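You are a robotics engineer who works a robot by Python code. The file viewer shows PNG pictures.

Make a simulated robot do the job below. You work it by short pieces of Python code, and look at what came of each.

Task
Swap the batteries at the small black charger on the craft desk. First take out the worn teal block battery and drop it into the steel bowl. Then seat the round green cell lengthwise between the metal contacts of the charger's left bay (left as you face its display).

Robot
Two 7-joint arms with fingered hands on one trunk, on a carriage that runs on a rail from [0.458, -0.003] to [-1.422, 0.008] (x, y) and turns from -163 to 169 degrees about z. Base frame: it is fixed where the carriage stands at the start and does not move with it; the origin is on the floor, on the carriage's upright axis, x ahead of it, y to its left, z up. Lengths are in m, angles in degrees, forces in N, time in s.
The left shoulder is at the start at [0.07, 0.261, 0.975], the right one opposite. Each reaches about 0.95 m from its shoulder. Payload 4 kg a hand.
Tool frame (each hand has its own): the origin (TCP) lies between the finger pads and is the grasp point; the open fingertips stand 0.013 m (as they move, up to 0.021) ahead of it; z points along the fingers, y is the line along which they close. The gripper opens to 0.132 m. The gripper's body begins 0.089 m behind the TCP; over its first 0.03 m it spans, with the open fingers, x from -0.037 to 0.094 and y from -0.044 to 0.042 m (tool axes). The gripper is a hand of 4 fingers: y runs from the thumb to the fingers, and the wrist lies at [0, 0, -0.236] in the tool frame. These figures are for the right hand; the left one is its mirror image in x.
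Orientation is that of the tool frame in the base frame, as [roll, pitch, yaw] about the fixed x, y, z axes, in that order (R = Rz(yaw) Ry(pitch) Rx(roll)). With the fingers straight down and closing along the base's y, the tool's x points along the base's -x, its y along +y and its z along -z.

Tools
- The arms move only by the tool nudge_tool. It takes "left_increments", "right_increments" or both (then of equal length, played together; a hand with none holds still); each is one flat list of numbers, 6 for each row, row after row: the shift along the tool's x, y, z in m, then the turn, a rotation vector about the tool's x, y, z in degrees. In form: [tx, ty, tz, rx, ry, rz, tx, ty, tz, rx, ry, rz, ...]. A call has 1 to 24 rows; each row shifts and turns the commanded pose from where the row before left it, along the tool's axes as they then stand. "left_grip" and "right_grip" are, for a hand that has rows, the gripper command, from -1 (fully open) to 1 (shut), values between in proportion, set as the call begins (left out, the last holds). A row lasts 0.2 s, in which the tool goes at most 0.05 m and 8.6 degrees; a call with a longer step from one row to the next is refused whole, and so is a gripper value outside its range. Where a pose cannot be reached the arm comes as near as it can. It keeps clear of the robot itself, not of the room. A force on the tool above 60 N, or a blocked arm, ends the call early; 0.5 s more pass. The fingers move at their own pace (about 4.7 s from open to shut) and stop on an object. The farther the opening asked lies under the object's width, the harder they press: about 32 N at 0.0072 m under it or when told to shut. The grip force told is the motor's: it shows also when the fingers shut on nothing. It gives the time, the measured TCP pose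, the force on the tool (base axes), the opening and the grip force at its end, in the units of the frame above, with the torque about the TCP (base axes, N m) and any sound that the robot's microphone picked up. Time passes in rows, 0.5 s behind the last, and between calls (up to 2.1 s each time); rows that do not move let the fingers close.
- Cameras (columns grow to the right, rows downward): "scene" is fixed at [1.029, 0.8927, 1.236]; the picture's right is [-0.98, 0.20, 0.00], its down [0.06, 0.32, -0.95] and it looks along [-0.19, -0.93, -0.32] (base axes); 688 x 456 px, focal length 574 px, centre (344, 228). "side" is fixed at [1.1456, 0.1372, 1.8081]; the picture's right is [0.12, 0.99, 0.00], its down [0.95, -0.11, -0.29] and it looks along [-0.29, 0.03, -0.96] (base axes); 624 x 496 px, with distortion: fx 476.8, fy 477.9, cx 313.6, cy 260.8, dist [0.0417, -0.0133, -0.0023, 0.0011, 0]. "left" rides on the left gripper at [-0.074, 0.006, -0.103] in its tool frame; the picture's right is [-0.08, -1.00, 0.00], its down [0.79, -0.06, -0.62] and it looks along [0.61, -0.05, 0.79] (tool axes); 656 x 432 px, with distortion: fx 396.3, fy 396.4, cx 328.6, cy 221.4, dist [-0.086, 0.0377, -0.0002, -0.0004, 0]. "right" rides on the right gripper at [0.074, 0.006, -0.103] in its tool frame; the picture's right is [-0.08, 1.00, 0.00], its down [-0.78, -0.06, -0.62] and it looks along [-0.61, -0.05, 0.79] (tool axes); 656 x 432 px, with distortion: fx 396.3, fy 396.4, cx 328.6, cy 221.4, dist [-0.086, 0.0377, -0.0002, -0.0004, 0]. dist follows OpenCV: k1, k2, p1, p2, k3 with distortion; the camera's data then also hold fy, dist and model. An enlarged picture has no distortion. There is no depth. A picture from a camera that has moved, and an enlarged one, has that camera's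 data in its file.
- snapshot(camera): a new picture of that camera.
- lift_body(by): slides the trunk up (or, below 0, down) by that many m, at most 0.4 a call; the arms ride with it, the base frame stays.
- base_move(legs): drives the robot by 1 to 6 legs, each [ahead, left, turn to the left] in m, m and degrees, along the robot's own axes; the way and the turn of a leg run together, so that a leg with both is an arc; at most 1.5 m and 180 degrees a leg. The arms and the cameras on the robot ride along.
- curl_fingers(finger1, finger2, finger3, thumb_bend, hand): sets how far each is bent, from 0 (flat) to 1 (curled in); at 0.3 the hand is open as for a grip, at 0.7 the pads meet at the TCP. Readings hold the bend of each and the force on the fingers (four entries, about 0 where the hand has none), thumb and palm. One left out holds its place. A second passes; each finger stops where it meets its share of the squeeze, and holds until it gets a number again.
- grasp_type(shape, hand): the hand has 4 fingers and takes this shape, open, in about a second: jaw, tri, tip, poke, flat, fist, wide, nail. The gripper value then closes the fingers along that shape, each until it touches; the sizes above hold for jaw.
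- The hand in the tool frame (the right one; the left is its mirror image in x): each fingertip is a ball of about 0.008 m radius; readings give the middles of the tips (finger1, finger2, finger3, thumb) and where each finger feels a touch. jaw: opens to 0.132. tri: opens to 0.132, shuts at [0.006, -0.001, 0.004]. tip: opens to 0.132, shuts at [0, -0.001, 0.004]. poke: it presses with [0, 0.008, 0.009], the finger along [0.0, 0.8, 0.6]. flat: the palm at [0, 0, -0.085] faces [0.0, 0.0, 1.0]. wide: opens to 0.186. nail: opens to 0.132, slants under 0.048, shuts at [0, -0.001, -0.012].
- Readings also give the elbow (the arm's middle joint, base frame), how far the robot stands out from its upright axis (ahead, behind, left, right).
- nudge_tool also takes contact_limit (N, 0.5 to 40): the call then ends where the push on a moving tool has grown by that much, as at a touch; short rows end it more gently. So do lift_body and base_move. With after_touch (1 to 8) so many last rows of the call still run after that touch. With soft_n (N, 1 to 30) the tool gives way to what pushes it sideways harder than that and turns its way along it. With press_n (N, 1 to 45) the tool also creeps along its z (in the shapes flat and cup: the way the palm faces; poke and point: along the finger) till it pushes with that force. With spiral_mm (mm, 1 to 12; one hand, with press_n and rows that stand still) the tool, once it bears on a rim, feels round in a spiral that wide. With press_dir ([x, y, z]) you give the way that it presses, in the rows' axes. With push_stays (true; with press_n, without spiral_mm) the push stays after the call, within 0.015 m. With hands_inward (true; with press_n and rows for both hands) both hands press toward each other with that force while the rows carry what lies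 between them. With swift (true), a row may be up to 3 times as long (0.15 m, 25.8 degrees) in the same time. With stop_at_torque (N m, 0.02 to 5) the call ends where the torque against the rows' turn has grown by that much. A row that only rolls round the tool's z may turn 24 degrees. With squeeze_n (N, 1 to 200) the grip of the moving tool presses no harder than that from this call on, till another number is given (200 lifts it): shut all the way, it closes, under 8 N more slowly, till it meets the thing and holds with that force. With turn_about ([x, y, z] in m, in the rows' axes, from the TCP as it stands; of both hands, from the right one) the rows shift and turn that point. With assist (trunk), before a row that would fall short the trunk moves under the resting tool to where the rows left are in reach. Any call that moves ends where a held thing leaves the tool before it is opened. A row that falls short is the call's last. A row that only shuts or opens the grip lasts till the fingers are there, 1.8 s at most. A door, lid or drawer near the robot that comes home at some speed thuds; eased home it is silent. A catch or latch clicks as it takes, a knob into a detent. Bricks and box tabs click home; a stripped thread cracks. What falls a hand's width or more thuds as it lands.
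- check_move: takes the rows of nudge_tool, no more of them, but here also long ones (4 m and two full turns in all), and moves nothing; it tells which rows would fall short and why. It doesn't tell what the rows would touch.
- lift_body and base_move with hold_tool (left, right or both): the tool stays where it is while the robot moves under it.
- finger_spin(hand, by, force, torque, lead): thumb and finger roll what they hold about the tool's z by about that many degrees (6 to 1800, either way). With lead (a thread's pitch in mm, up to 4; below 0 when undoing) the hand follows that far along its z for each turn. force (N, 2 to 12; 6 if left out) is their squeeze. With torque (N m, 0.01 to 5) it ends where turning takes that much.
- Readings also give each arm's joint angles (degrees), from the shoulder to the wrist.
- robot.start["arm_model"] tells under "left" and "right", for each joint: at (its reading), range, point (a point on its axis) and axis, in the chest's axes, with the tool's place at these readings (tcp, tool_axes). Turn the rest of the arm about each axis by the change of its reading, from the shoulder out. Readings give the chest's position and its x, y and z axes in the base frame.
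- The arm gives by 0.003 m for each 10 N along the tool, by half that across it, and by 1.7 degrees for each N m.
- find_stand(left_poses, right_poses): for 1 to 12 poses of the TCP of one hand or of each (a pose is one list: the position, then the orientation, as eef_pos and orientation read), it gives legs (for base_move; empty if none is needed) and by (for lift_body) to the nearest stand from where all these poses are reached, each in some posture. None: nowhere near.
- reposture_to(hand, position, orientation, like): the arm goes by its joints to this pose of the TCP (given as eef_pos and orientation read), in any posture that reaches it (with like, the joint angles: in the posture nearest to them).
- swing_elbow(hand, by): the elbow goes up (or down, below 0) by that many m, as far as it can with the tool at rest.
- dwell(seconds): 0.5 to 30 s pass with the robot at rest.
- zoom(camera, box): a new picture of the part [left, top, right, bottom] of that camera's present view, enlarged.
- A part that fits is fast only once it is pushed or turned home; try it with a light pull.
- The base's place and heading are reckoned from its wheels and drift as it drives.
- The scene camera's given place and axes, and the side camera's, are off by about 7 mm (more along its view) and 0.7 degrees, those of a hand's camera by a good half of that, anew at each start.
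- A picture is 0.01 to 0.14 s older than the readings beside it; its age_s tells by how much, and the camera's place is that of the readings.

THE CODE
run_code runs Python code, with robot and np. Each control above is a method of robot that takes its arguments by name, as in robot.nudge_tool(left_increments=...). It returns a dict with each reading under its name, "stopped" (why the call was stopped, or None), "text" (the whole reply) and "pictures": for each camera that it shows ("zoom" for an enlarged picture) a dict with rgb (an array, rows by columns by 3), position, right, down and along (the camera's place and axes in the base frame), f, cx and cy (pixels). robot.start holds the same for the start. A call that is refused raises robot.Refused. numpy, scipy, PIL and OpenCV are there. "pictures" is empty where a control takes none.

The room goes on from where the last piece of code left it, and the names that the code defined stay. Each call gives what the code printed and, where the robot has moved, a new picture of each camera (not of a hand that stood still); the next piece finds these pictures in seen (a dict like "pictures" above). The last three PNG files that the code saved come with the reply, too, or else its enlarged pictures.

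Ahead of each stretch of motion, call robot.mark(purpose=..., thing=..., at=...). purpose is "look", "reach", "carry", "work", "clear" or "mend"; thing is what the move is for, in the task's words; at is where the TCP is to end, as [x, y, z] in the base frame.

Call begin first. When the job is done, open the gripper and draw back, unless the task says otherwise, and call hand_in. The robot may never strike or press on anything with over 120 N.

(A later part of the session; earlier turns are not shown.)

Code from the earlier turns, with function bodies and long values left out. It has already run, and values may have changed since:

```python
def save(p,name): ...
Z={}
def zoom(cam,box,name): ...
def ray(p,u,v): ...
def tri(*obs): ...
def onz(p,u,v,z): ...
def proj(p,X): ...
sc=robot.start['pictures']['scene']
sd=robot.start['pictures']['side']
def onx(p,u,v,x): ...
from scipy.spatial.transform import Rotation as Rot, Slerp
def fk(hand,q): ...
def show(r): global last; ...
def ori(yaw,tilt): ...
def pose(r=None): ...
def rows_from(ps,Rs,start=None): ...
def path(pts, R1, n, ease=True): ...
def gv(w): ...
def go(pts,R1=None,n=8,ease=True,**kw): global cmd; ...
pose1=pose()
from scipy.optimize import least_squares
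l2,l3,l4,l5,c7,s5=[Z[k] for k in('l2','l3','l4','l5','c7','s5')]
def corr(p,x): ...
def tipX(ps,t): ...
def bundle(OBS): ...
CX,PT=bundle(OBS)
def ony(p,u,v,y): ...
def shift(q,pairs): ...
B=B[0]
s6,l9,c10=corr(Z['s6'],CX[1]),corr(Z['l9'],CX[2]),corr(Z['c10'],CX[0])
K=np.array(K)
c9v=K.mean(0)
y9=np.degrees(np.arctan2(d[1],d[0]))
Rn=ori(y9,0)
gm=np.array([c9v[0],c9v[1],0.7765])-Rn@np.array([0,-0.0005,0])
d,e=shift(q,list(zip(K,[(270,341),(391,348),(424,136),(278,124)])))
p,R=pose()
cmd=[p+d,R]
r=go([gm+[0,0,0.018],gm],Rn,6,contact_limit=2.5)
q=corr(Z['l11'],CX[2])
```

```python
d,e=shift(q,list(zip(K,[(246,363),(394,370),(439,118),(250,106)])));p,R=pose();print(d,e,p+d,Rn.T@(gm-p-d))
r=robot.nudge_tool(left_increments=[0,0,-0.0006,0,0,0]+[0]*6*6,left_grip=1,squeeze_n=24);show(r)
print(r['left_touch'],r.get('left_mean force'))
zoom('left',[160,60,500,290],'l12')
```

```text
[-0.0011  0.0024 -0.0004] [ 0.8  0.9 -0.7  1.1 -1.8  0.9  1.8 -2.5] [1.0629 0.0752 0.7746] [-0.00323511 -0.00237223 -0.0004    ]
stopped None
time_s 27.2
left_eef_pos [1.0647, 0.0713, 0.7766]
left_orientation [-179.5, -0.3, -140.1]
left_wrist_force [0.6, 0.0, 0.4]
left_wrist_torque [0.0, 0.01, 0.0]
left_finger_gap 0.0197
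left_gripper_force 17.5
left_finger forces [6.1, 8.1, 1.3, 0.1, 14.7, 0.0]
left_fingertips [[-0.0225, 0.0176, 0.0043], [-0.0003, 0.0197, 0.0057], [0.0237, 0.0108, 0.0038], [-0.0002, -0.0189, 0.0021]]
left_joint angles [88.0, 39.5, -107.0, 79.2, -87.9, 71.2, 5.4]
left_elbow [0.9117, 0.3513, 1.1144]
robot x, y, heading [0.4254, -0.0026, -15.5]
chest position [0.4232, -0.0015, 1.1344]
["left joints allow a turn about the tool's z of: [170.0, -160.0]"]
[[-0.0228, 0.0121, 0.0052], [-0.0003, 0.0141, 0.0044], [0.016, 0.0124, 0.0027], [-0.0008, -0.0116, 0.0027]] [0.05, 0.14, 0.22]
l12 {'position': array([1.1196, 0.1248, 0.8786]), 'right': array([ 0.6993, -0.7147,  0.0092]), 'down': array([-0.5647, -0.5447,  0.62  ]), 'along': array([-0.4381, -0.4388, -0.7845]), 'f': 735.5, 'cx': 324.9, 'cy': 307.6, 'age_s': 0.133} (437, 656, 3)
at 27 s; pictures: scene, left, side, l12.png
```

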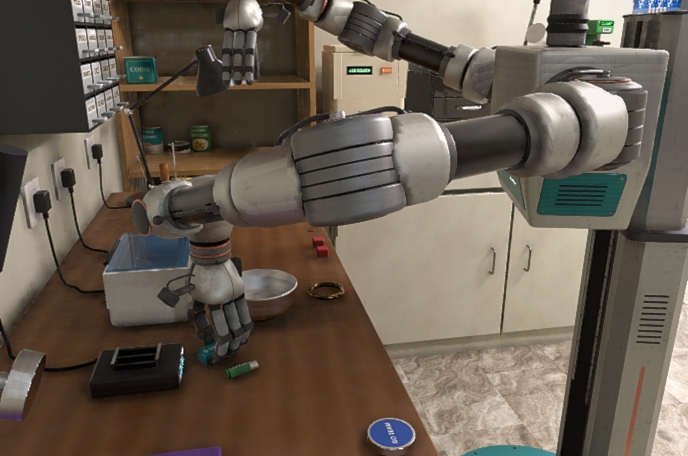

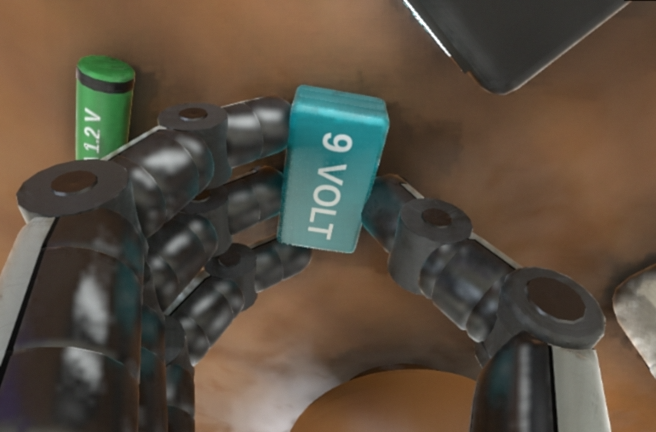

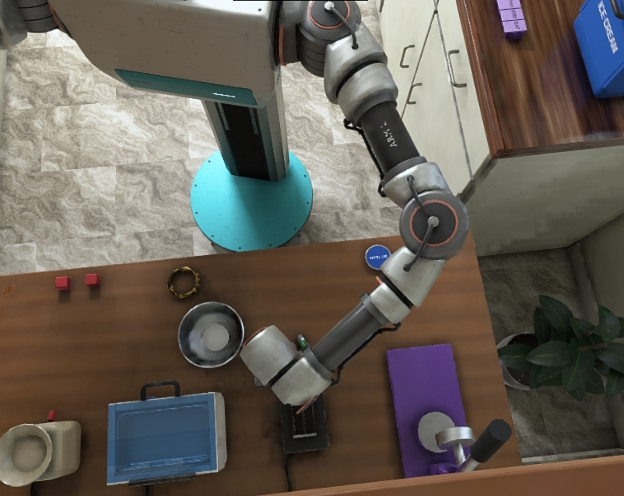

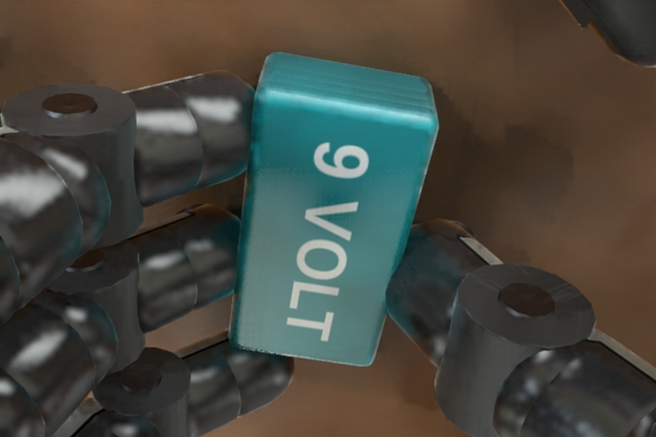

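```python
cmd=list(pose())
dc=PT['c-']-PT['c+'];yc=float(np.degrees(np.arctan2(dc[1],dc[0])));print(yc)
Rc=ori(yc,0)
tb=np.array([B[0],B[1],0.820])+Rc@np.array([0,-0.003,0])
robot.mark(purpose='carry',thing='worn teal block battery',at=[float(x) for x in tb])
cp=[cmd[0]+[0,0,0.045],cmd[0]+[0,0,0.10],tb+[0,0,0.065],tb+[0,0,0.03],tb]
ps,Rs=path(cp,Rc,19)
for x in ps:print(x.round(3),round(np.linalg.norm((x-B)[:2]),3))
r=go(cp,Rc,19)
zoom('scene',[180,215,340,330],'c12')
```

```text
22.350187659178008
[1.065 0.071 0.782] 0.15
[1.065 0.071 0.789] 0.149
[1.064 0.07  0.798] 0.148
[1.063 0.068 0.809] 0.146
[1.06  0.064 0.821] 0.141
[1.056 0.057 0.833] 0.133
[1.05  0.046 0.844] 0.12
[1.042 0.031 0.853] 0.103
[1.032 0.015 0.86 ] 0.084
[ 1.022 -0.003  0.863] 0.064
[ 1.012 -0.02   0.863] 0.044
[ 1.004 -0.034  0.86 ] 0.028
[ 0.997 -0.045  0.855] 0.015
[ 0.993 -0.052  0.848] 0.007
[ 0.991 -0.057  0.841] 0.003
[ 0.989 -0.059  0.834] 0.002
[ 0.989 -0.059  0.828] 0.003
[ 0.989 -0.06   0.823] 0.003
[ 0.989 -0.06   0.82 ] 0.003
stopped None
time_s 31.3
left_eef_pos [0.9902, -0.0599, 0.8189]
left_orientation [179.8, 0.2, -157.3]
left_wrist_force [-0.1, 0.2, -0.8]
left_wrist_torque [0.05, 0.02, -0.01]
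left_finger_gap 0.0196
left_gripper_force 16.7
left_finger forces [6.4, 8.9, 1.1, 0.1, 14.9, 0.0]
left_fingertips [[-0.0225, 0.0176, 0.0043], [0.0007, 0.0191, 0.0044], [0.0227, 0.012, 0.0046], [-0.0002, -0.0189, 0.0021]]
left_joint angles [91.0, 24.7, -104.6, 83.2, -87.5, 76.2, 6.8]
left_elbow [0.9357, 0.2549, 1.1358]
robot x, y, heading [0.4254, -0.0026, -15.5]
chest position [0.4238, -0.0012, 1.1371]
["left joints allow a turn about the tool's z of: [170.0, -160.0]"]
c12 {'position': array([1.029 , 0.8927, 1.236 ]), 'right': array([-0.9795,  0.2013,  0.    ]), 'down': array([ 0.0648,  0.3153, -0.9468]), 'along': array([-0.1905, -0.9274, -0.3219]), 'f': 2276.5, 'cx': 677.1, 'cy': 51.5, 'age_s': 0.105} (456, 688, 3)
at 31 s; pictures: scene, left, side, c12.png
```

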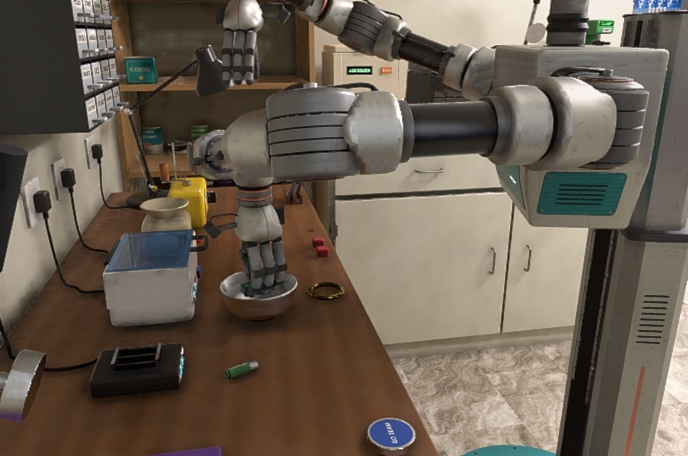

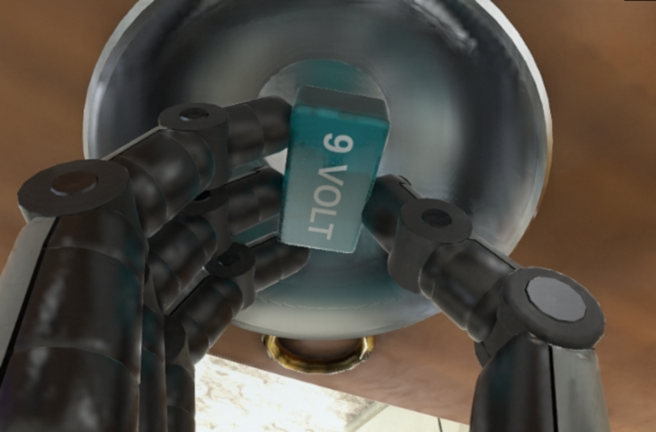

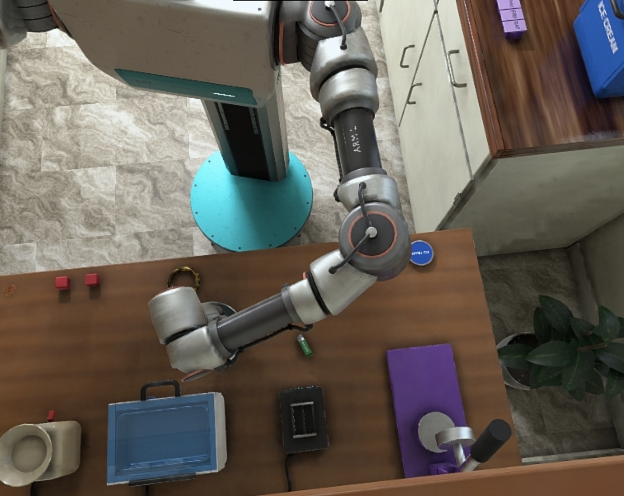

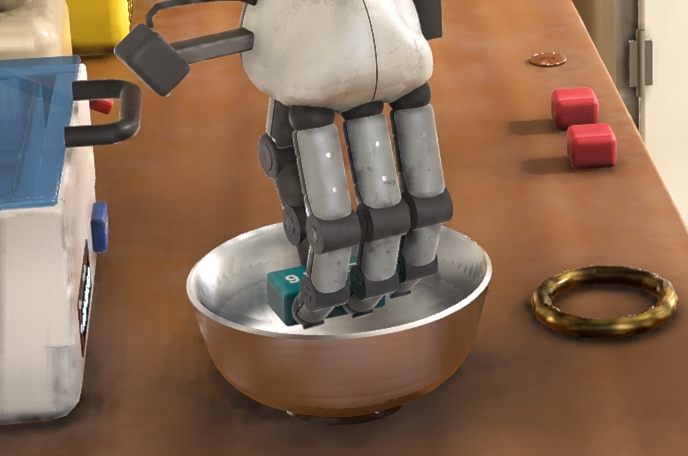

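```python
robot.mark(purpose='clear',thing='worn teal block battery',at=[float(x) for x in tb])
r=robot.nudge_tool(left_increments=[0]*6*2,left_grip=gv(0.038));show(r)
```

```text
stopped None
time_s 32.9
left_eef_pos [0.9901, -0.0599, 0.8193]
left_orientation [179.9, 0.2, -157.3]
left_wrist_force [-0.2, -0.6, 0.3]
left_wrist_torque [0.0, 0.02, -0.01]
left_finger_gap 0.0378
left_gripper_force 0.1
left_finger forces [0.0, 0.1, 0.0, 0.0, 0.0, 0.0]
left_fingertips [[-0.0238, 0.027, 0.0065], [0.0001, 0.0275, 0.0059], [0.023, 0.027, 0.005], [0.0003, -0.0279, 0.0027]]
left_joint angles [91.0, 24.7, -104.6, 83.2, -87.5, 76.2, 6.8]
left_elbow [0.9357, 0.2549, 1.1358]
robot x, y, heading [0.4254, -0.0026, -15.5]
chest position [0.4238, -0.0012, 1.1371]
["left joints allow a turn about the tool's z of: [170.0, -160.0]"]
at 33 s; pictures: scene, left, side
```

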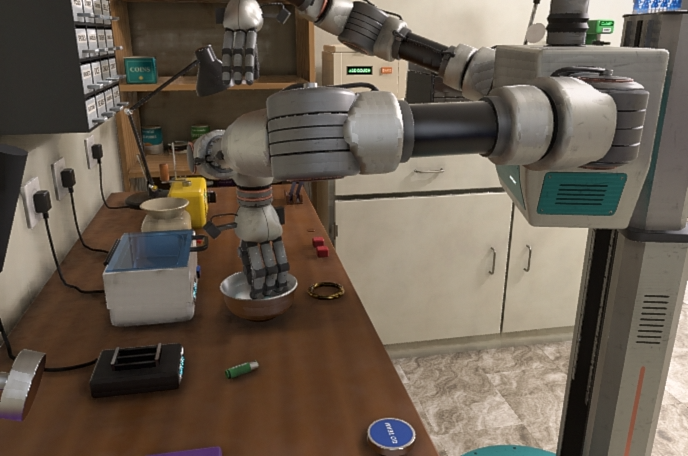

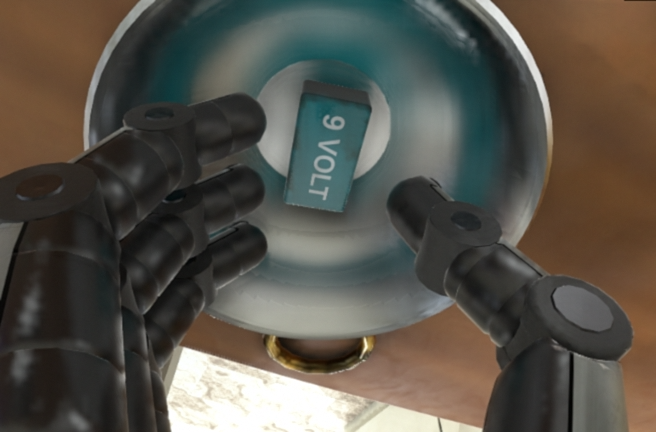

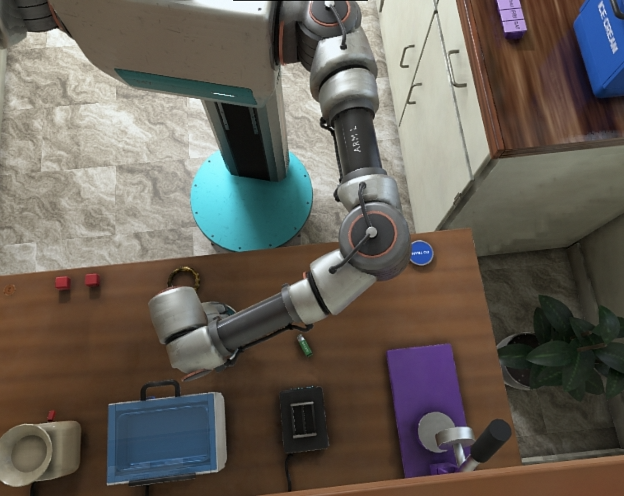

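```python
cc=(PT['c-']+PT['c+'])/2
gc=np.array([cc[0],cc[1],0.775])-Rc@np.array([0,-0.0005,0])
robot.mark(purpose='reach',thing='round green cell',at=[float(x) for x in gc])
pc=gc+[0,0,0.016]
cp=[cmd[0]+[0,0,0.05],cmd[0]+[0,0,0.085],pc+[0,0,0.10],pc+[0,0,0.04],pc]
ps,Rs=path(cp,Rc,15)
print([(round(x[2],3),round(np.linalg.norm((x-B)[:2]),3)) for x in ps])
r=go(cp,Rc,15,left_grip=gv(0.028));print(cmd[0])
zoom('left',[200,60,460,270],'l13')
zoom('scene',[185,320,295,393],'c13')
q=corr(Z['l13'],CX[2]);print([proj(q,PT[n]).round() for n in('c-','c+')])
p,R=pose()
for t in last['left_fingertips']:print(proj(q,p+R@t).round(),proj(corr(Z['c13'],CX[0]),p+R@t).round())
```

```text
[(np.float64(0.827), np.float64(0.003)), (np.float64(0.838), np.float64(0.002)), (np.float64(0.85), np.float64(0.002)), (np.float64(0.862), np.float64(0.009)), (np.float64(0.872), np.float64(0.024)), (np.float64(0.878), np.float64(0.048)), (np.float64(0.879), np.float64(0.078)), (np.float64(0.874), np.float64(0.111)), (np.float64(0.864), np.float64(0.142)), (np.float64(0.85), np.float64(0.166)), (np.float64(0.834), np.float64(0.181)), (np.float64(0.819), np.float64(0.189)), (np.float64(0.807), np.float64(0.191)), (np.float64(0.797), np.float64(0.192)), (np.float64(0.791), np.float64(0.192))]
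stopped None
time_s 36.4
left_eef_pos [1.0275, 0.1311, 0.7895]
left_orientation [179.8, 0.2, -157.3]
left_wrist_force [-0.3, 0.4, -0.4]
left_wrist_torque [0.0, -0.04, 0.03]
left_finger_gap 0.0269
left_gripper_force 0.1
left_finger forces [0.0, 0.0, 0.1, 0.1, 0.0, 0.0]
left_fingertips [[-0.0231, 0.0216, 0.0048], [-0.0002, 0.0222, 0.0049], [0.0225, 0.0221, 0.0048], [-0.0001, -0.0239, 0.0031]]
left_joint angles [89.4, 50.2, -106.5, 91.4, -91.1, 73.2, -9.9]
left_elbow [0.8859, 0.414, 1.1245]
robot x, y, heading [0.4254, -0.0026, -15.5]
chest position [0.4219, -0.0023, 1.1349]
["left joints allow a turn about the tool's z of: [160.0, -180.0]"]
[1.02721208 0.13118656 0.791     ]
l13 {'position': array([1.0956, 0.1646, 0.893 ]), 'right': array([ 0.4577, -0.8891, -0.0015]), 'down': array([-0.7015, -0.3622,  0.6138]), 'along': array([-0.5463, -0.2799, -0.7895]), 'f': 809.5, 'cx': 324.8, 'cy': 336.8, 'age_s': 0.13} (437, 656, 3)
c13 {'position': array([1.029 , 0.8927, 1.236 ]), 'right': array([-0.9795,  0.2013,  0.    ]), 'down': array([ 0.0648,  0.3153, -0.9468]), 'along': array([-0.1905, -0.9274, -0.3219]), 'f': 3586.2, 'cx': 993.6, 'cy': -574.7, 'age_s': 0.133} (456, 688, 3)
[array([330.,  80.]), array([307., 331.])]
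[166. 120.] [299. 317.]
[168. 264.] [391. 288.]
[174. 377.] [479. 259.]
[471. 290.] [309. 198.]
at 36 s; pictures: scene, left, side, l13.png, c13.png
```

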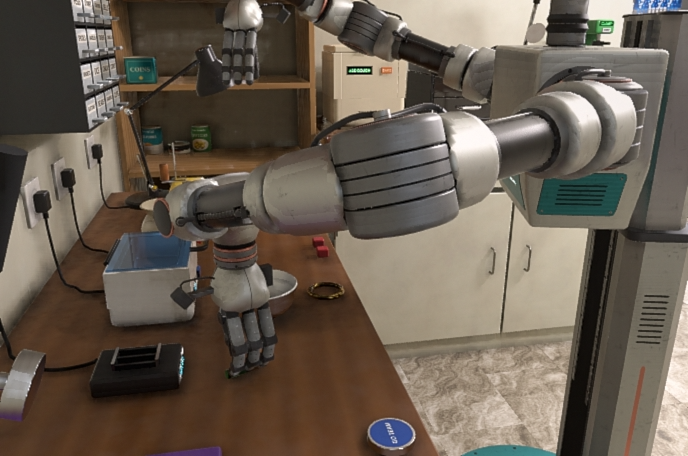

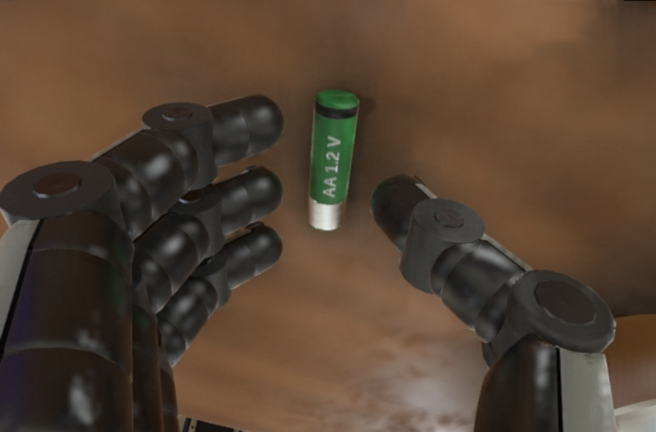

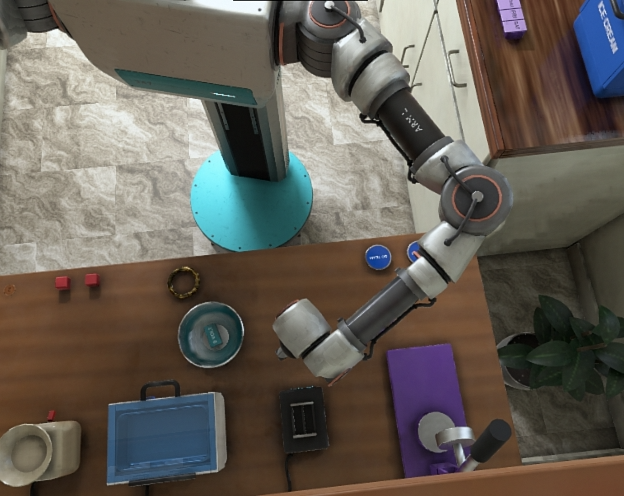

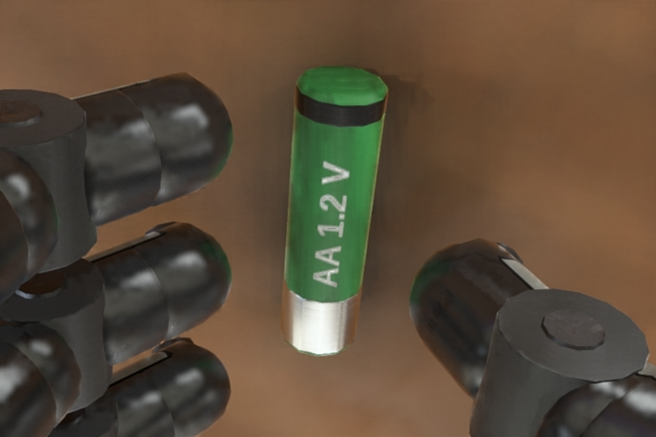

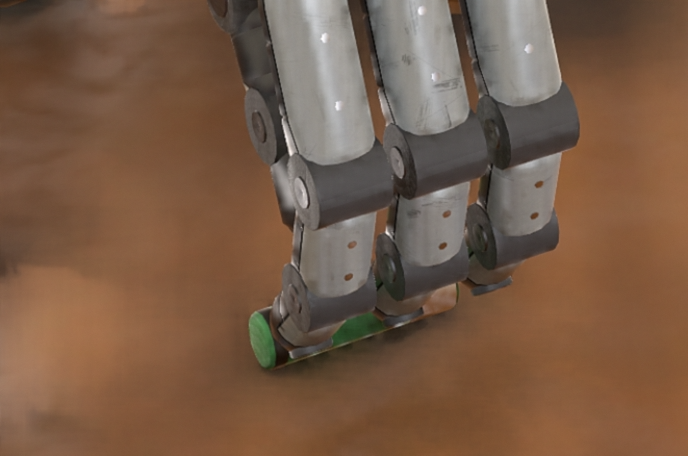

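```python
print(shift(q,[(PT['c-'],(342,86)),(PT['c+'],(318,332))]))
e1=onz(q,342,86,0.7672);e2=onz(q,318,332,0.7672);print(R.T@(e1-p),R.T@(e2-p))
m=Rc.T@((e1+e2)/2-p);print(m)
dlt=Rc@np.array([m[0],m[1]+0.0005,0.0165])
r=go([cmd[0]+dlt*[1,1,0.4],cmd[0]+dlt],Rc,7,contact_limit=2.0)
zoom('left',[200,70,460,280],'l14')
zoom('scene',[185,330,295,403],'c14')
q=corr(Z['l14'],CX[2]);print([proj(q,PT[n]).round() for n in('c-','c+')])
p,R=pose()
for t in last['left_fingertips']:print(proj(q,p+R@t).round(),proj(corr(Z['c14'],CX[0]),p+R@t).round())
```

```text
(array([0.0005, 0.0025, 0.0018]), array([ 0.6,  0.1, -0.7, -0.1]))
[-0.02289568 -0.00242563  0.02237173] [ 0.02457328 -0.00240481  0.0222061 ]
[ 0.00074668 -0.002342    0.0223    ]
stopped stopped in row 7 (left hand): the force on the tool changed by as much as was asked; the commanded pose now lies on the row's line, as far along as the tool got
time_s 38.6
left_eef_pos [1.0286, 0.1298, 0.7747]
left_orientation [179.9, 0.2, -157.3]
left_wrist_force [0.1, 0.3, 0.8]
left_wrist_torque [0.0, -0.02, 0.01]
left_finger_gap 0.0272
left_gripper_force 0.1
left_finger forces [0.0, 0.1, 0.1, 0.0, 0.8, 0.1]
left_fingertips [[-0.0231, 0.0216, 0.0048], [-0.0002, 0.0222, 0.0049], [0.0225, 0.0221, 0.0048], [-0.0001, -0.0239, 0.0031]]
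left_joint angles [88.7, 49.3, -108.0, 90.6, -91.3, 71.1, -9.7]
left_elbow [0.889, 0.4099, 1.1199]
robot x, y, heading [0.4254, -0.0026, -15.5]
chest position [0.4219, -0.0023, 1.135]
["left joints allow a turn about the tool's z of: [160.0, -180.0]", "stopped in row 7 (left hand): the force on the tool changed by as much as was asked; the commanded pose now lies on the row's line, as far along as the tool got"]
l14 {'position': array([1.0962, 0.1629, 0.8793]), 'right': array([ 4.563e-01, -8.898e-01, -5.000e-04]), 'down': array([-0.7022, -0.3605,  0.6139]), 'along': array([-0.5464, -0.2798, -0.7893]), 'f': 810.8, 'cx': 324.8, 'cy': 316.1, 'age_s': 0.129} (437, 656, 3)
c14 {'position': array([1.029 , 0.8927, 1.236 ]), 'right': array([-0.9795,  0.2013,  0.    ]), 'down': array([ 0.0648,  0.3153, -0.9468]), 'along': array([-0.1905, -0.9274, -0.3219]), 'f': 3586.2, 'cx': 993.6, 'cy': -637.2, 'age_s': 0.131} (456, 688, 3)
[array([317.,  94.]), array([295., 357.])]
[165.  92.] [298. 308.]
[168. 235.] [389. 279.]
[173. 349.] [476. 249.]
[470. 262.] [307. 186.]
at 39 s; pictures: scene, left, side, l14.png, c14.png
```

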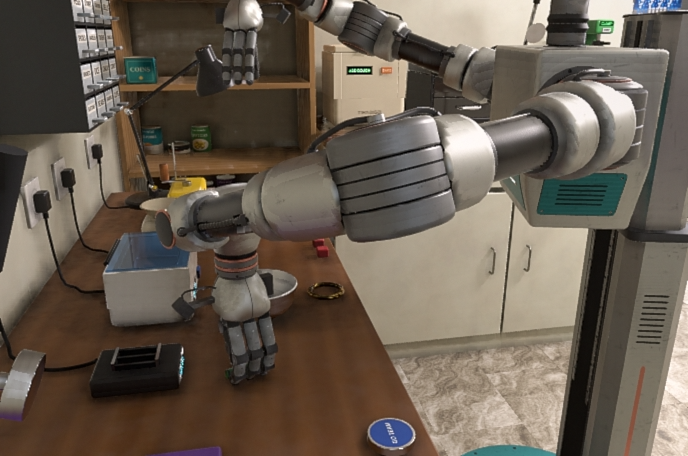

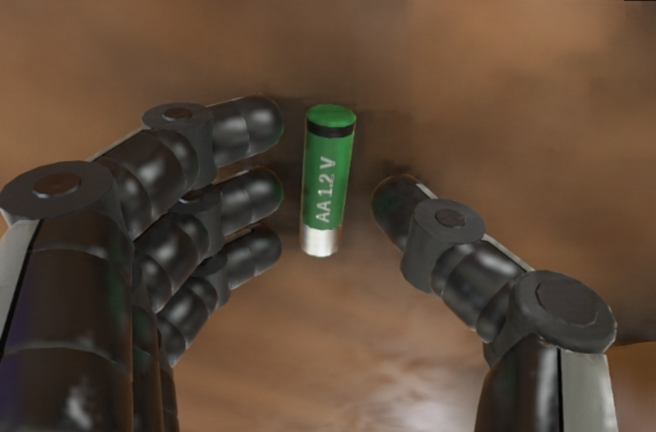

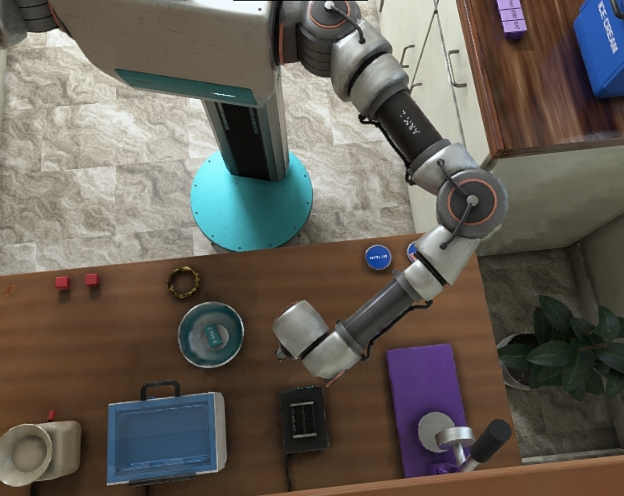

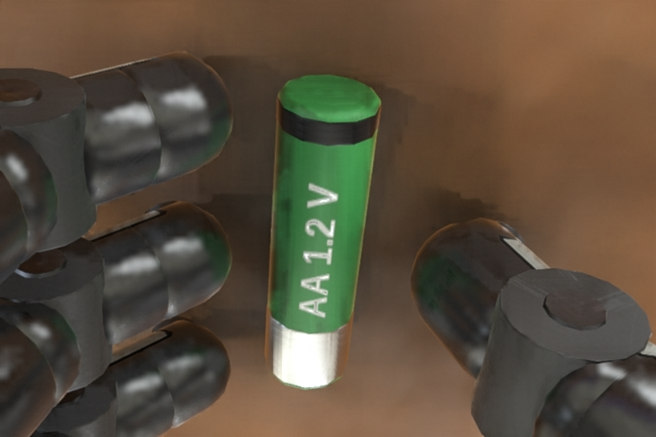

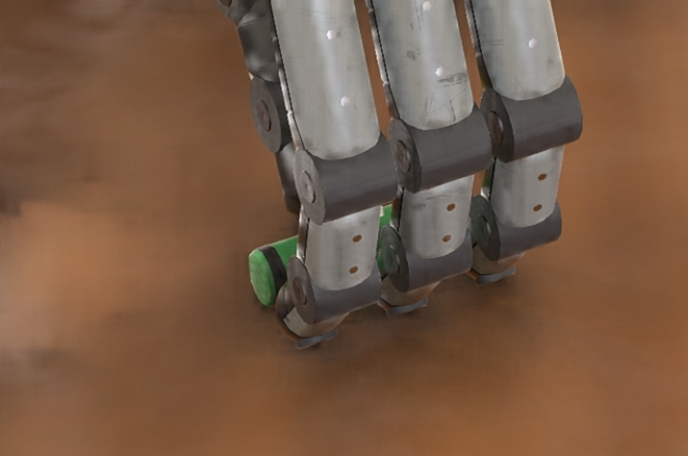

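```python
def toolcam(pic,ps,pos=None):
    q=corr(pic,CX[2]);R=ps[1];t=dict(q)
    t.update(position=R.T@(q['position']-ps[0]) if pos is None else pos,right=R.T@q['right'],down=R.T@q['down'],along=R.T@q['along']);return t
T=toolcam(Z['l14'],pose());print(T['position'],toolcam(l3,pose1)['position'],T['along'],toolcam(l3,pose1)['along'])
d,e=shift(T,[(np.array([-0.023,0.022,0.005]),(168,116)),(np.array([0,0.022,0.005]),(175,257)),(np.array([0.023,0.022,0.005]),(181,369)),(np.array([0,-0.0235,0.003]),(477,283))]);print(d,e)
TC=dict(T);TC['position']=T['position']+d;print(TC['position'])
def tcam(pic):
    t=dict(TC);t.update(f=pic['f'],cx=pic['cx'],cy=pic['cy']);return t
for z in(0.006,0.0075,0.009):print(onz(TC,330,98,z),onz(TC,306,360,z),onz(TC,275,112,z)[1]-onz(TC,383,112,z)[1])
q=corr(Z['c14'],CX[0])
for uv in[(316,343),(404,310),(494,279)]:print('nail',Rc.T@(onz(q,*uv,0.7615)-cc))
```

```text
[-0.06828566  0.00438934 -0.09910562] [-0.07032384  0.00550627 -0.09778542] [ 0.61737264 -0.05405346  0.78470704] [ 0.61881998 -0.05259538  0.78374985]
[-0.002   0.0013  0.0026] [ 1.5 -1.7  0.5  0.3 -0.8  1.5 -1.4  0.4]
[-0.07028566  0.00568934 -0.09650562]
[-0.0265  0.0009  0.006 ] [0.02  0.001 0.006] 0.014499999999999999
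[-0.0259  0.0008  0.0075] [0.0213 0.001  0.0075] 0.0147
[-0.0252  0.0007  0.009 ] [0.0226 0.0009 0.009 ] 0.0149
nail [-0.02120047  0.02369402  0.00588909]
nail [0.00146453 0.02274118 0.00588909]
nail [0.02491873 0.02276155 0.00588909]
at 39 s; pictures: none, as the robot has not moved
```

```python
r=robot.nudge_tool(left_increments=[-0.0016,0.0012,-0.0003,0,0,0]);show(r)
zoom('left',[200,70,460,280],'l15')
r=robot.nudge_tool(left_increments=[0]*6*3,left_grip=1,squeeze_n=15);show(r)
print(r.get('left_touch'),r.get('left_mean force'))
zoom('left',[200,70,460,280],'l16')
zoom('scene',[185,330,295,403],'c15')
```

```text
stopped None
time_s 39.1
left_eef_pos [1.0301, 0.1301, 0.7745]
left_orientation [179.9, 0.2, -157.3]
left_wrist_force [0.1, 0.1, -0.1]
left_wrist_torque [-0.01, 0.03, 0.0]
left_finger_gap 0.0284
left_gripper_force 0.0
left_finger forces [0.0, 0.1, 0.1, 0.1, 0.3, 0.0]
left_fingertips [[-0.0231, 0.0216, 0.0048], [-0.0002, 0.0222, 0.0049], [0.0225, 0.0221, 0.0048], [0.0001, -0.0238, 0.0038]]
left_joint angles [88.7, 49.3, -108.0, 90.3, -91.2, 71.1, -9.9]
left_elbow [0.889, 0.4099, 1.1199]
robot x, y, heading [0.4253, -0.0026, -15.5]
chest position [0.4219, -0.0024, 1.135]
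["left joints allow a turn about the tool's z of: [160.0, -180.0]"]
l15 {'position': array([1.0973, 0.1634, 0.8787]), 'right': array([ 0.4582, -0.8888, -0.0025]), 'down': array([-0.7008, -0.3631,  0.6141]), 'along': array([-0.5467, -0.2796, -0.7892]), 'f': 810.8, 'cx': 324.8, 'cy': 316.1, 'age_s': 0.12} (437, 656, 3)
stopped None
time_s 40.9
left_eef_pos [1.0301, 0.1302, 0.7745]
left_orientation [179.9, 0.2, -157.3]
left_wrist_force [-0.3, 0.3, -0.2]
left_wrist_torque [-0.03, 0.0, 0.0]
left_finger_gap 0.0095
left_gripper_force 15.0
left_finger forces [4.0, 4.8, 4.1, 0.0, 12.8, 0.0]
left_fingertips [[-0.0229, 0.0122, 0.0044], [-0.0007, 0.0101, 0.0049], [0.024, 0.0111, 0.0046], [0.0002, -0.0141, 0.003]]
left_joint angles [88.7, 49.3, -108.0, 90.3, -91.3, 71.1, -9.9]
left_elbow [0.889, 0.4099, 1.1199]
robot x, y, heading [0.4253, -0.0026, -15.5]
chest position [0.4219, -0.0023, 1.135]
["left joints allow a turn about the tool's z of: [160.0, -180.0]"]
[[-0.0225, 0.0065, 0.0065], [-0.0002, 0.0061, 0.0063], [0.0223, 0.0062, 0.0063], [0.0002, -0.0076, 0.006]] [0.04, -0.13, 0.62]
l16 {'position': array([1.0972, 0.1635, 0.8787]), 'right': array([ 0.4582, -0.8888, -0.0027]), 'down': array([-0.7009, -0.3633,  0.6138]), 'along': array([-0.5466, -0.2794, -0.7894]), 'f': 810.8, 'cx': 324.8, 'cy': 316.1, 'age_s': 0.124} (437, 656, 3)
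c15 {'position': array([1.029 , 0.8927, 1.236 ]), 'right': array([-0.9795,  0.2013,  0.    ]), 'down': array([ 0.0648,  0.3153, -0.9468]), 'along': array([-0.1905, -0.9274, -0.3219]), 'f': 3586.2, 'cx': 993.6, 'cy': -637.2, 'age_s': 0.127} (456, 688, 3)
at 41 s; pictures: scene, left, side, l15.png, l16.png, c15.png
```

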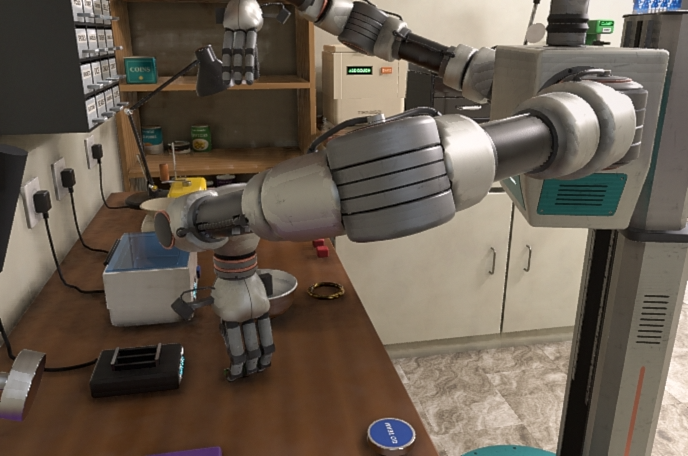

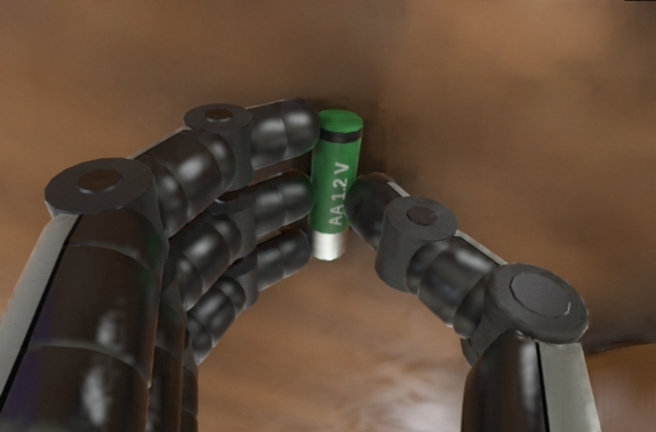

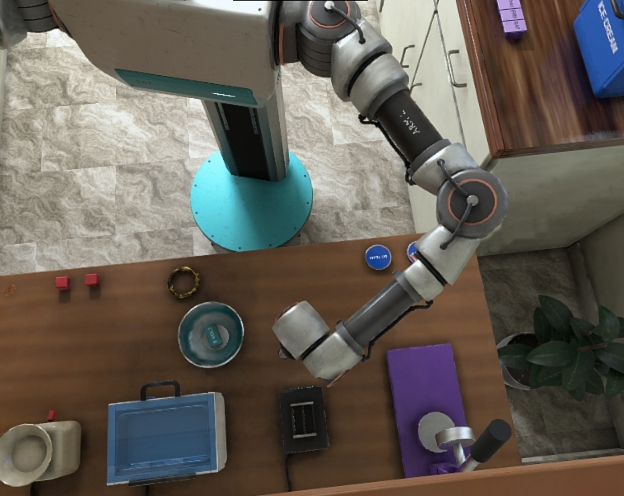

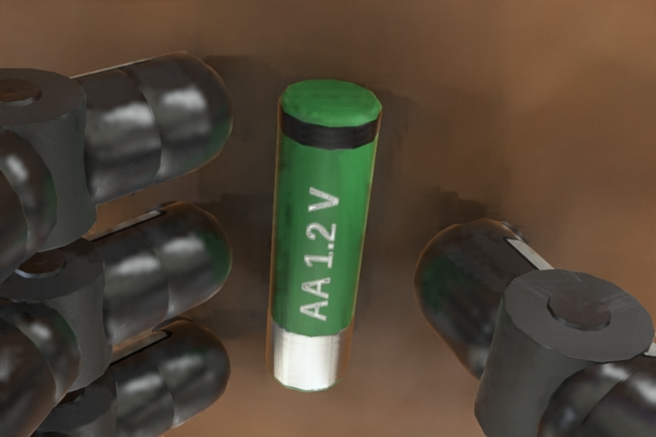

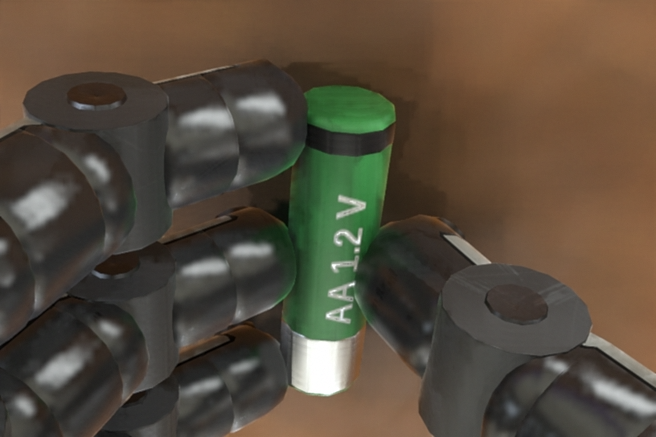

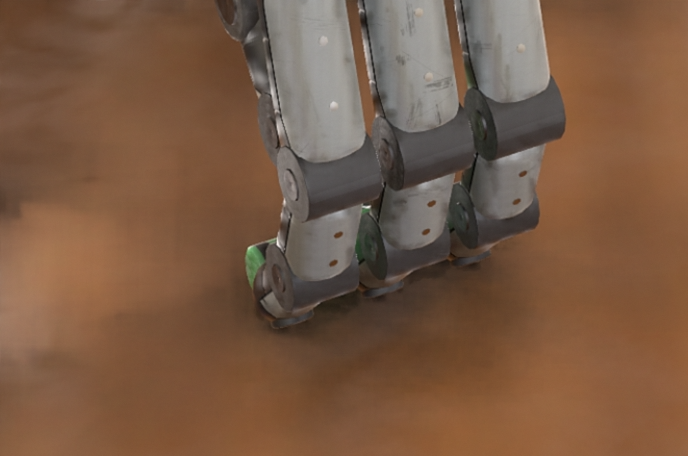

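```python
bay=np.array([1.1758,0.1226]);Rb=ori(-0.7,0)
pb=np.array([bay[0]-0.0005,bay[1]+0.001,0.828])
robot.mark(purpose='carry',thing='round green cell',at=[float(pb[0]),float(pb[1]),0.813])
cmd=[np.array([1.0295,0.1305,0.775]),Rc]
r=go([cmd[0]+[0,0,0.016]],Rc,3,ease=False);print(r.get('left_touch'))
ff=r['left_finger forces']
if not r['stopped'] and min(ff[:3])>2 and r['left_touch'][3][2]<0.0075:
    cp=[cmd[0]+[0,0,0.04],cmd[0]+[0.01,0,0.055],pb+[-0.02,0,0.016],pb]
    ps,Rs=path(cp,Rb,15);print([x.round(3) for x in ps])
    r=go(cp,Rb,15);print(r.get('left_touch'))
zoom('left',[220,40,490,290],'l17')
zoom('scene',[80,315,200,395],'c16')
```

```text
stopped None
time_s 41.9
left_eef_pos [1.0278, 0.1298, 0.7889]
left_orientation [179.9, 0.2, -157.3]
left_wrist_force [0.3, -0.1, -0.2]
left_wrist_torque [-0.02, 0.0, -0.02]
left_finger_gap 0.0094
left_gripper_force 14.9
left_finger forces [3.8, 4.8, 4.0, 0.1, 12.7, 0.0]
left_fingertips [[-0.0229, 0.0122, 0.0044], [-0.0007, 0.0101, 0.0049], [0.024, 0.0111, 0.0046], [0.0002, -0.0141, 0.003]]
left_joint angles [89.9, 49.9, -107.4, 91.5, -90.7, 72.6, -9.6]
left_elbow [0.8857, 0.4126, 1.1242]
robot x, y, heading [0.4254, -0.0026, -15.5]
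chest position [0.422, -0.0024, 1.135]
["left joints allow a turn about the tool's z of: [160.0, -180.0]"]
[[-0.0225, 0.0057, 0.0056], [0.0004, 0.0071, 0.0059], [0.0225, 0.0064, 0.0056], [-0.0002, -0.0077, 0.005]]
[array([1.03 , 0.13 , 0.796]), array([1.03 , 0.13 , 0.802]), array([1.031, 0.13 , 0.81 ]), array([1.035, 0.13 , 0.817]), array([1.041, 0.13 , 0.825]), array([1.051, 0.13 , 0.831]), array([1.065, 0.129, 0.836]), array([1.083, 0.128, 0.838]), array([1.104, 0.127, 0.839]), array([1.124, 0.126, 0.839]), array([1.142, 0.125, 0.837]), array([1.156, 0.124, 0.835]), array([1.166, 0.124, 0.832]), array([1.172, 0.124, 0.83 ]), array([1.175, 0.124, 0.828])]
stopped None
time_s 45.1
left_eef_pos [1.1746, 0.1241, 0.8283]
left_orientation [179.8, 0.0, 179.8]
left_wrist_force [-0.9, 0.3, -0.7]
left_wrist_torque [0.01, 0.03, -0.01]
left_finger_gap 0.0094
left_gripper_force 15.2
left_finger forces [3.9, 4.9, 4.1, 0.0, 12.6, 0.0]
left_fingertips [[-0.0229, 0.0122, 0.0044], [-0.0007, 0.0101, 0.0049], [0.024, 0.0111, 0.0046], [0.0002, -0.0141, 0.003]]
left_joint angles [88.8, 36.2, -101.9, 54.2, -83.5, 79.4, -56.9]
left_elbow [0.9211, 0.3305, 1.1229]
robot x, y, heading [0.4253, -0.0025, -15.5]
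chest position [0.422, -0.0022, 1.135]
["left joints allow a turn about the tool's z of: [110.0, -230.0]"]
[[-0.0229, 0.0062, 0.0058], [0.0, 0.0062, 0.0055], [0.0228, 0.0061, 0.0058], [-0.0009, -0.0082, 0.005]]
l17 {'position': array([1.2497, 0.1284, 0.9309]), 'right': array([ 0.0719, -0.9974, -0.0029]), 'down': array([-0.7859, -0.0585,  0.6157]), 'along': array([-0.6142, -0.042 , -0.788 ]), 'f': 675.9, 'cx': 280.8, 'cy': 318.3, 'age_s': 0.133} (437, 656, 3)
c16 {'position': array([1.029 , 0.8927, 1.236 ]), 'right': array([-0.9795,  0.2013,  0.    ]), 'down': array([ 0.0648,  0.3153, -0.9468]), 'along': array([-0.1905, -0.9274, -0.3219]), 'f': 3272.4, 'cx': 1506.8, 'cy': -495.9, 'age_s': 0.136} (456, 688, 3)
at 45 s; pictures: scene, left, side, l17.png, c16.png
```

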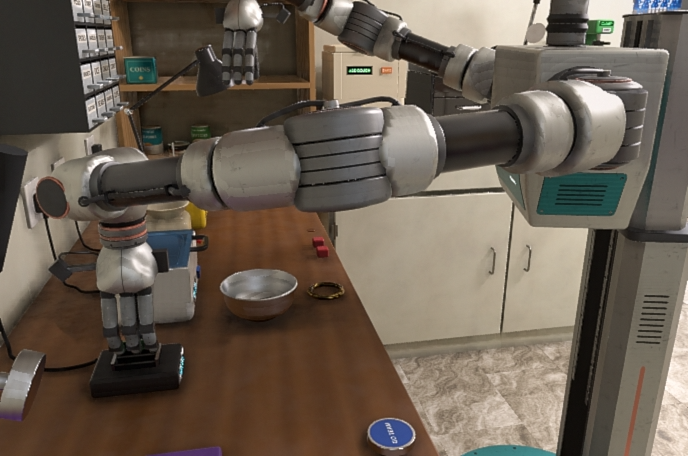

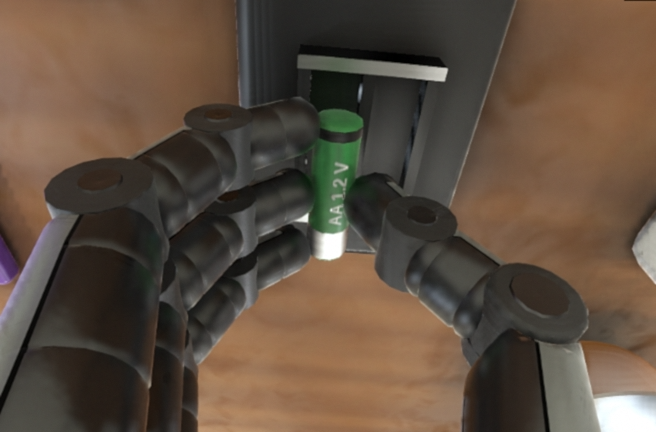

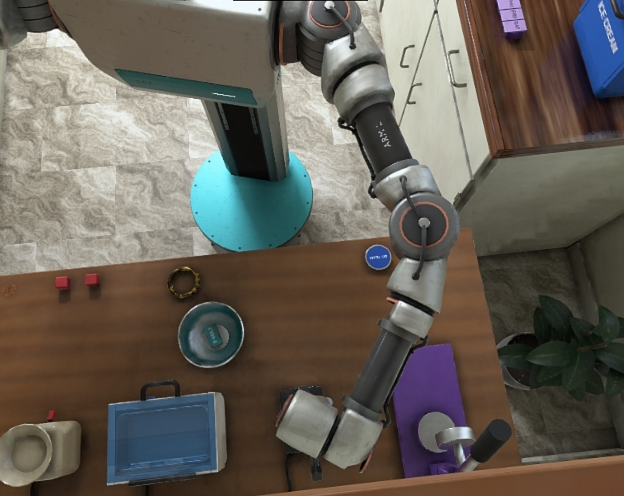

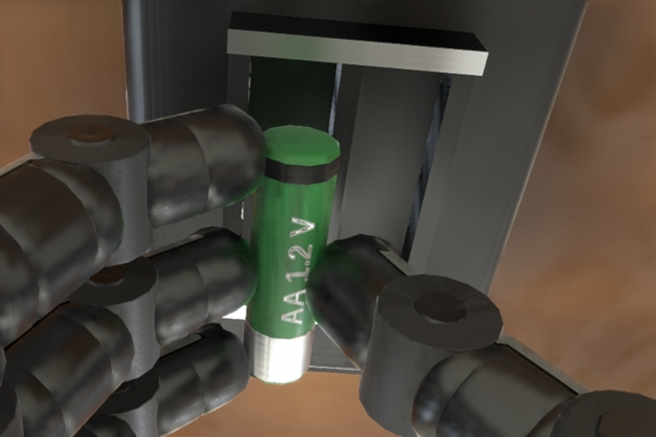

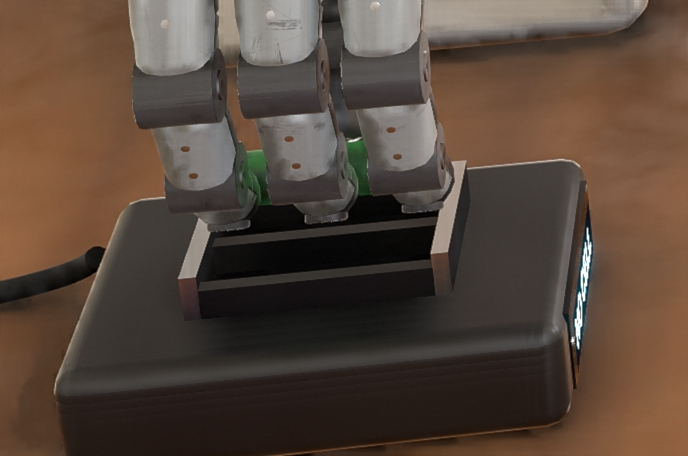

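```python
T=tcam(Z['l17'])
W=0.0463;Lo=0.0637;tk=0.0041
# bay frame: x as tool x (toward robot), origin at the left bay's middle, contact tops z=0
yb=0.0126
M=np.array([[-Lo/2,yb,0],[-Lo/2+tk,yb,0],[-Lo/2,yb-W,0],[-Lo/2+tk,yb-W,0],[Lo/2,yb,0]])
def fitbay(T,uvs,idx):
    f=lambda x:np.concatenate([proj(T,Rot.from_euler('z',x[3]).apply(M[i])+x[:3])-uv for i,uv in zip(idx,uvs)])
    S=least_squares(f,[0,0,0.02,0],x_scale=.001);print('bay in tool',S.x[:3].round(4),np.degrees(S.x[3]).round(2),S.fun.round(1));return S.x
bx=fitbay(T,[(228,29),(227,53),(488,52),(483,75),(223,317)],range(5))
for z in(0.0065,0.0075):print(onz(T,302,145,z),onz(T,278,361,z))
q=corr(Z['c16'],CX[0])
print([ony(q,*uv,0.1385) for uv in[(229,227),(326,218),(422,208)]])
print([onz(q,*uv,0.802) for uv in[(179,279),(197,277),(431,255),(448,253)]])
q=corr(Z['c15'],CX[0])
for uv in[(293,323),(383,292),(473,261)]:print('nail',Rc.T@(onz(q,*uv,0.7615)-cc))
print(Rc.T@(onz(q,260,272,0.7673)-cc))
```

```text
bay in tool [-0.0042 -0.0013  0.0273] -0.15 [ 0.5  1.3  0.8  1.3  0.7 -1.3 -0.3 -1.1 -2.4 -0.4]
[-0.0251 -0.002   0.0065] [ 0.0219 -0.0017  0.0065]
[-0.0246 -0.0021  0.0075] [ 0.0228 -0.0018  0.0075]
[array([1.1936, 0.1385, 0.8169]), array([1.1709, 0.1385, 0.8166]), array([1.1482, 0.1385, 0.8167])]
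[array([1.2076, 0.1351, 0.802 ]), array([1.2034, 0.135 , 0.802 ]), array([1.1477, 0.1362, 0.802 ]), array([1.1437, 0.136 , 0.802 ])]
nail [-0.02225035  0.01309884  0.00588909]
nail [0.00070339 0.01302157 0.00588909]
nail [0.02432613 0.012895   0.00588909]
[-2.33247014e-02 -2.69627517e-03  8.90863392e-05]
at 45 s; pictures: none, as the robot has not moved
```

```python
dl=Rb@np.array([-0.0039,0.0005,0.0105])
r=go([cmd[0]+dl*[1,1,0.4],cmd[0]+dl],Rb,4,contact_limit=2.5)
zoom('left',[220,40,490,290],'l18')
zoom('scene',[80,315,200,395],'c17')
```

```text
stopped None
time_s 46.4
left_eef_pos [1.1782, 0.1246, 0.8181]
left_orientation [179.8, 0.1, 179.8]
left_wrist_force [0.0, 0.7, 0.2]
left_wrist_torque [0.01, -0.02, -0.03]
left_finger_gap 0.0094
left_gripper_force 14.7
left_finger forces [3.9, 4.7, 4.0, 0.0, 12.5, 0.0]
left_fingertips [[-0.0229, 0.0122, 0.0044], [-0.0007, 0.0101, 0.0049], [0.024, 0.0111, 0.0046], [0.0002, -0.0141, 0.003]]
left_joint angles [87.8, 35.7, -101.8, 52.7, -83.6, 78.6, -57.7]
left_elbow [0.9242, 0.3271, 1.116]
robot x, y, heading [0.4253, -0.0026, -15.5]
chest position [0.4219, -0.0024, 1.135]
["left joints allow a turn about the tool's z of: [110.0, -230.0]"]
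l18 {'position': array([1.2527, 0.1316, 0.9215]), 'right': array([ 0.0725, -0.9973, -0.0023]), 'down': array([-0.7867, -0.0587,  0.6145]), 'along': array([-0.6131, -0.0428, -0.7888]), 'f': 675.9, 'cx': 280.8, 'cy': 318.3, 'age_s': 0.103} (437, 656, 3)
c17 {'position': array([1.029 , 0.8927, 1.236 ]), 'right': array([-0.9795,  0.2013,  0.    ]), 'down': array([ 0.0648,  0.3153, -0.9468]), 'along': array([-0.1905, -0.9274, -0.3219]), 'f': 3272.4, 'cx': 1506.8, 'cy': -495.9, 'age_s': 0.106} (456, 688, 3)
at 46 s; pictures: scene, left, side, l18.png, c17.png
```

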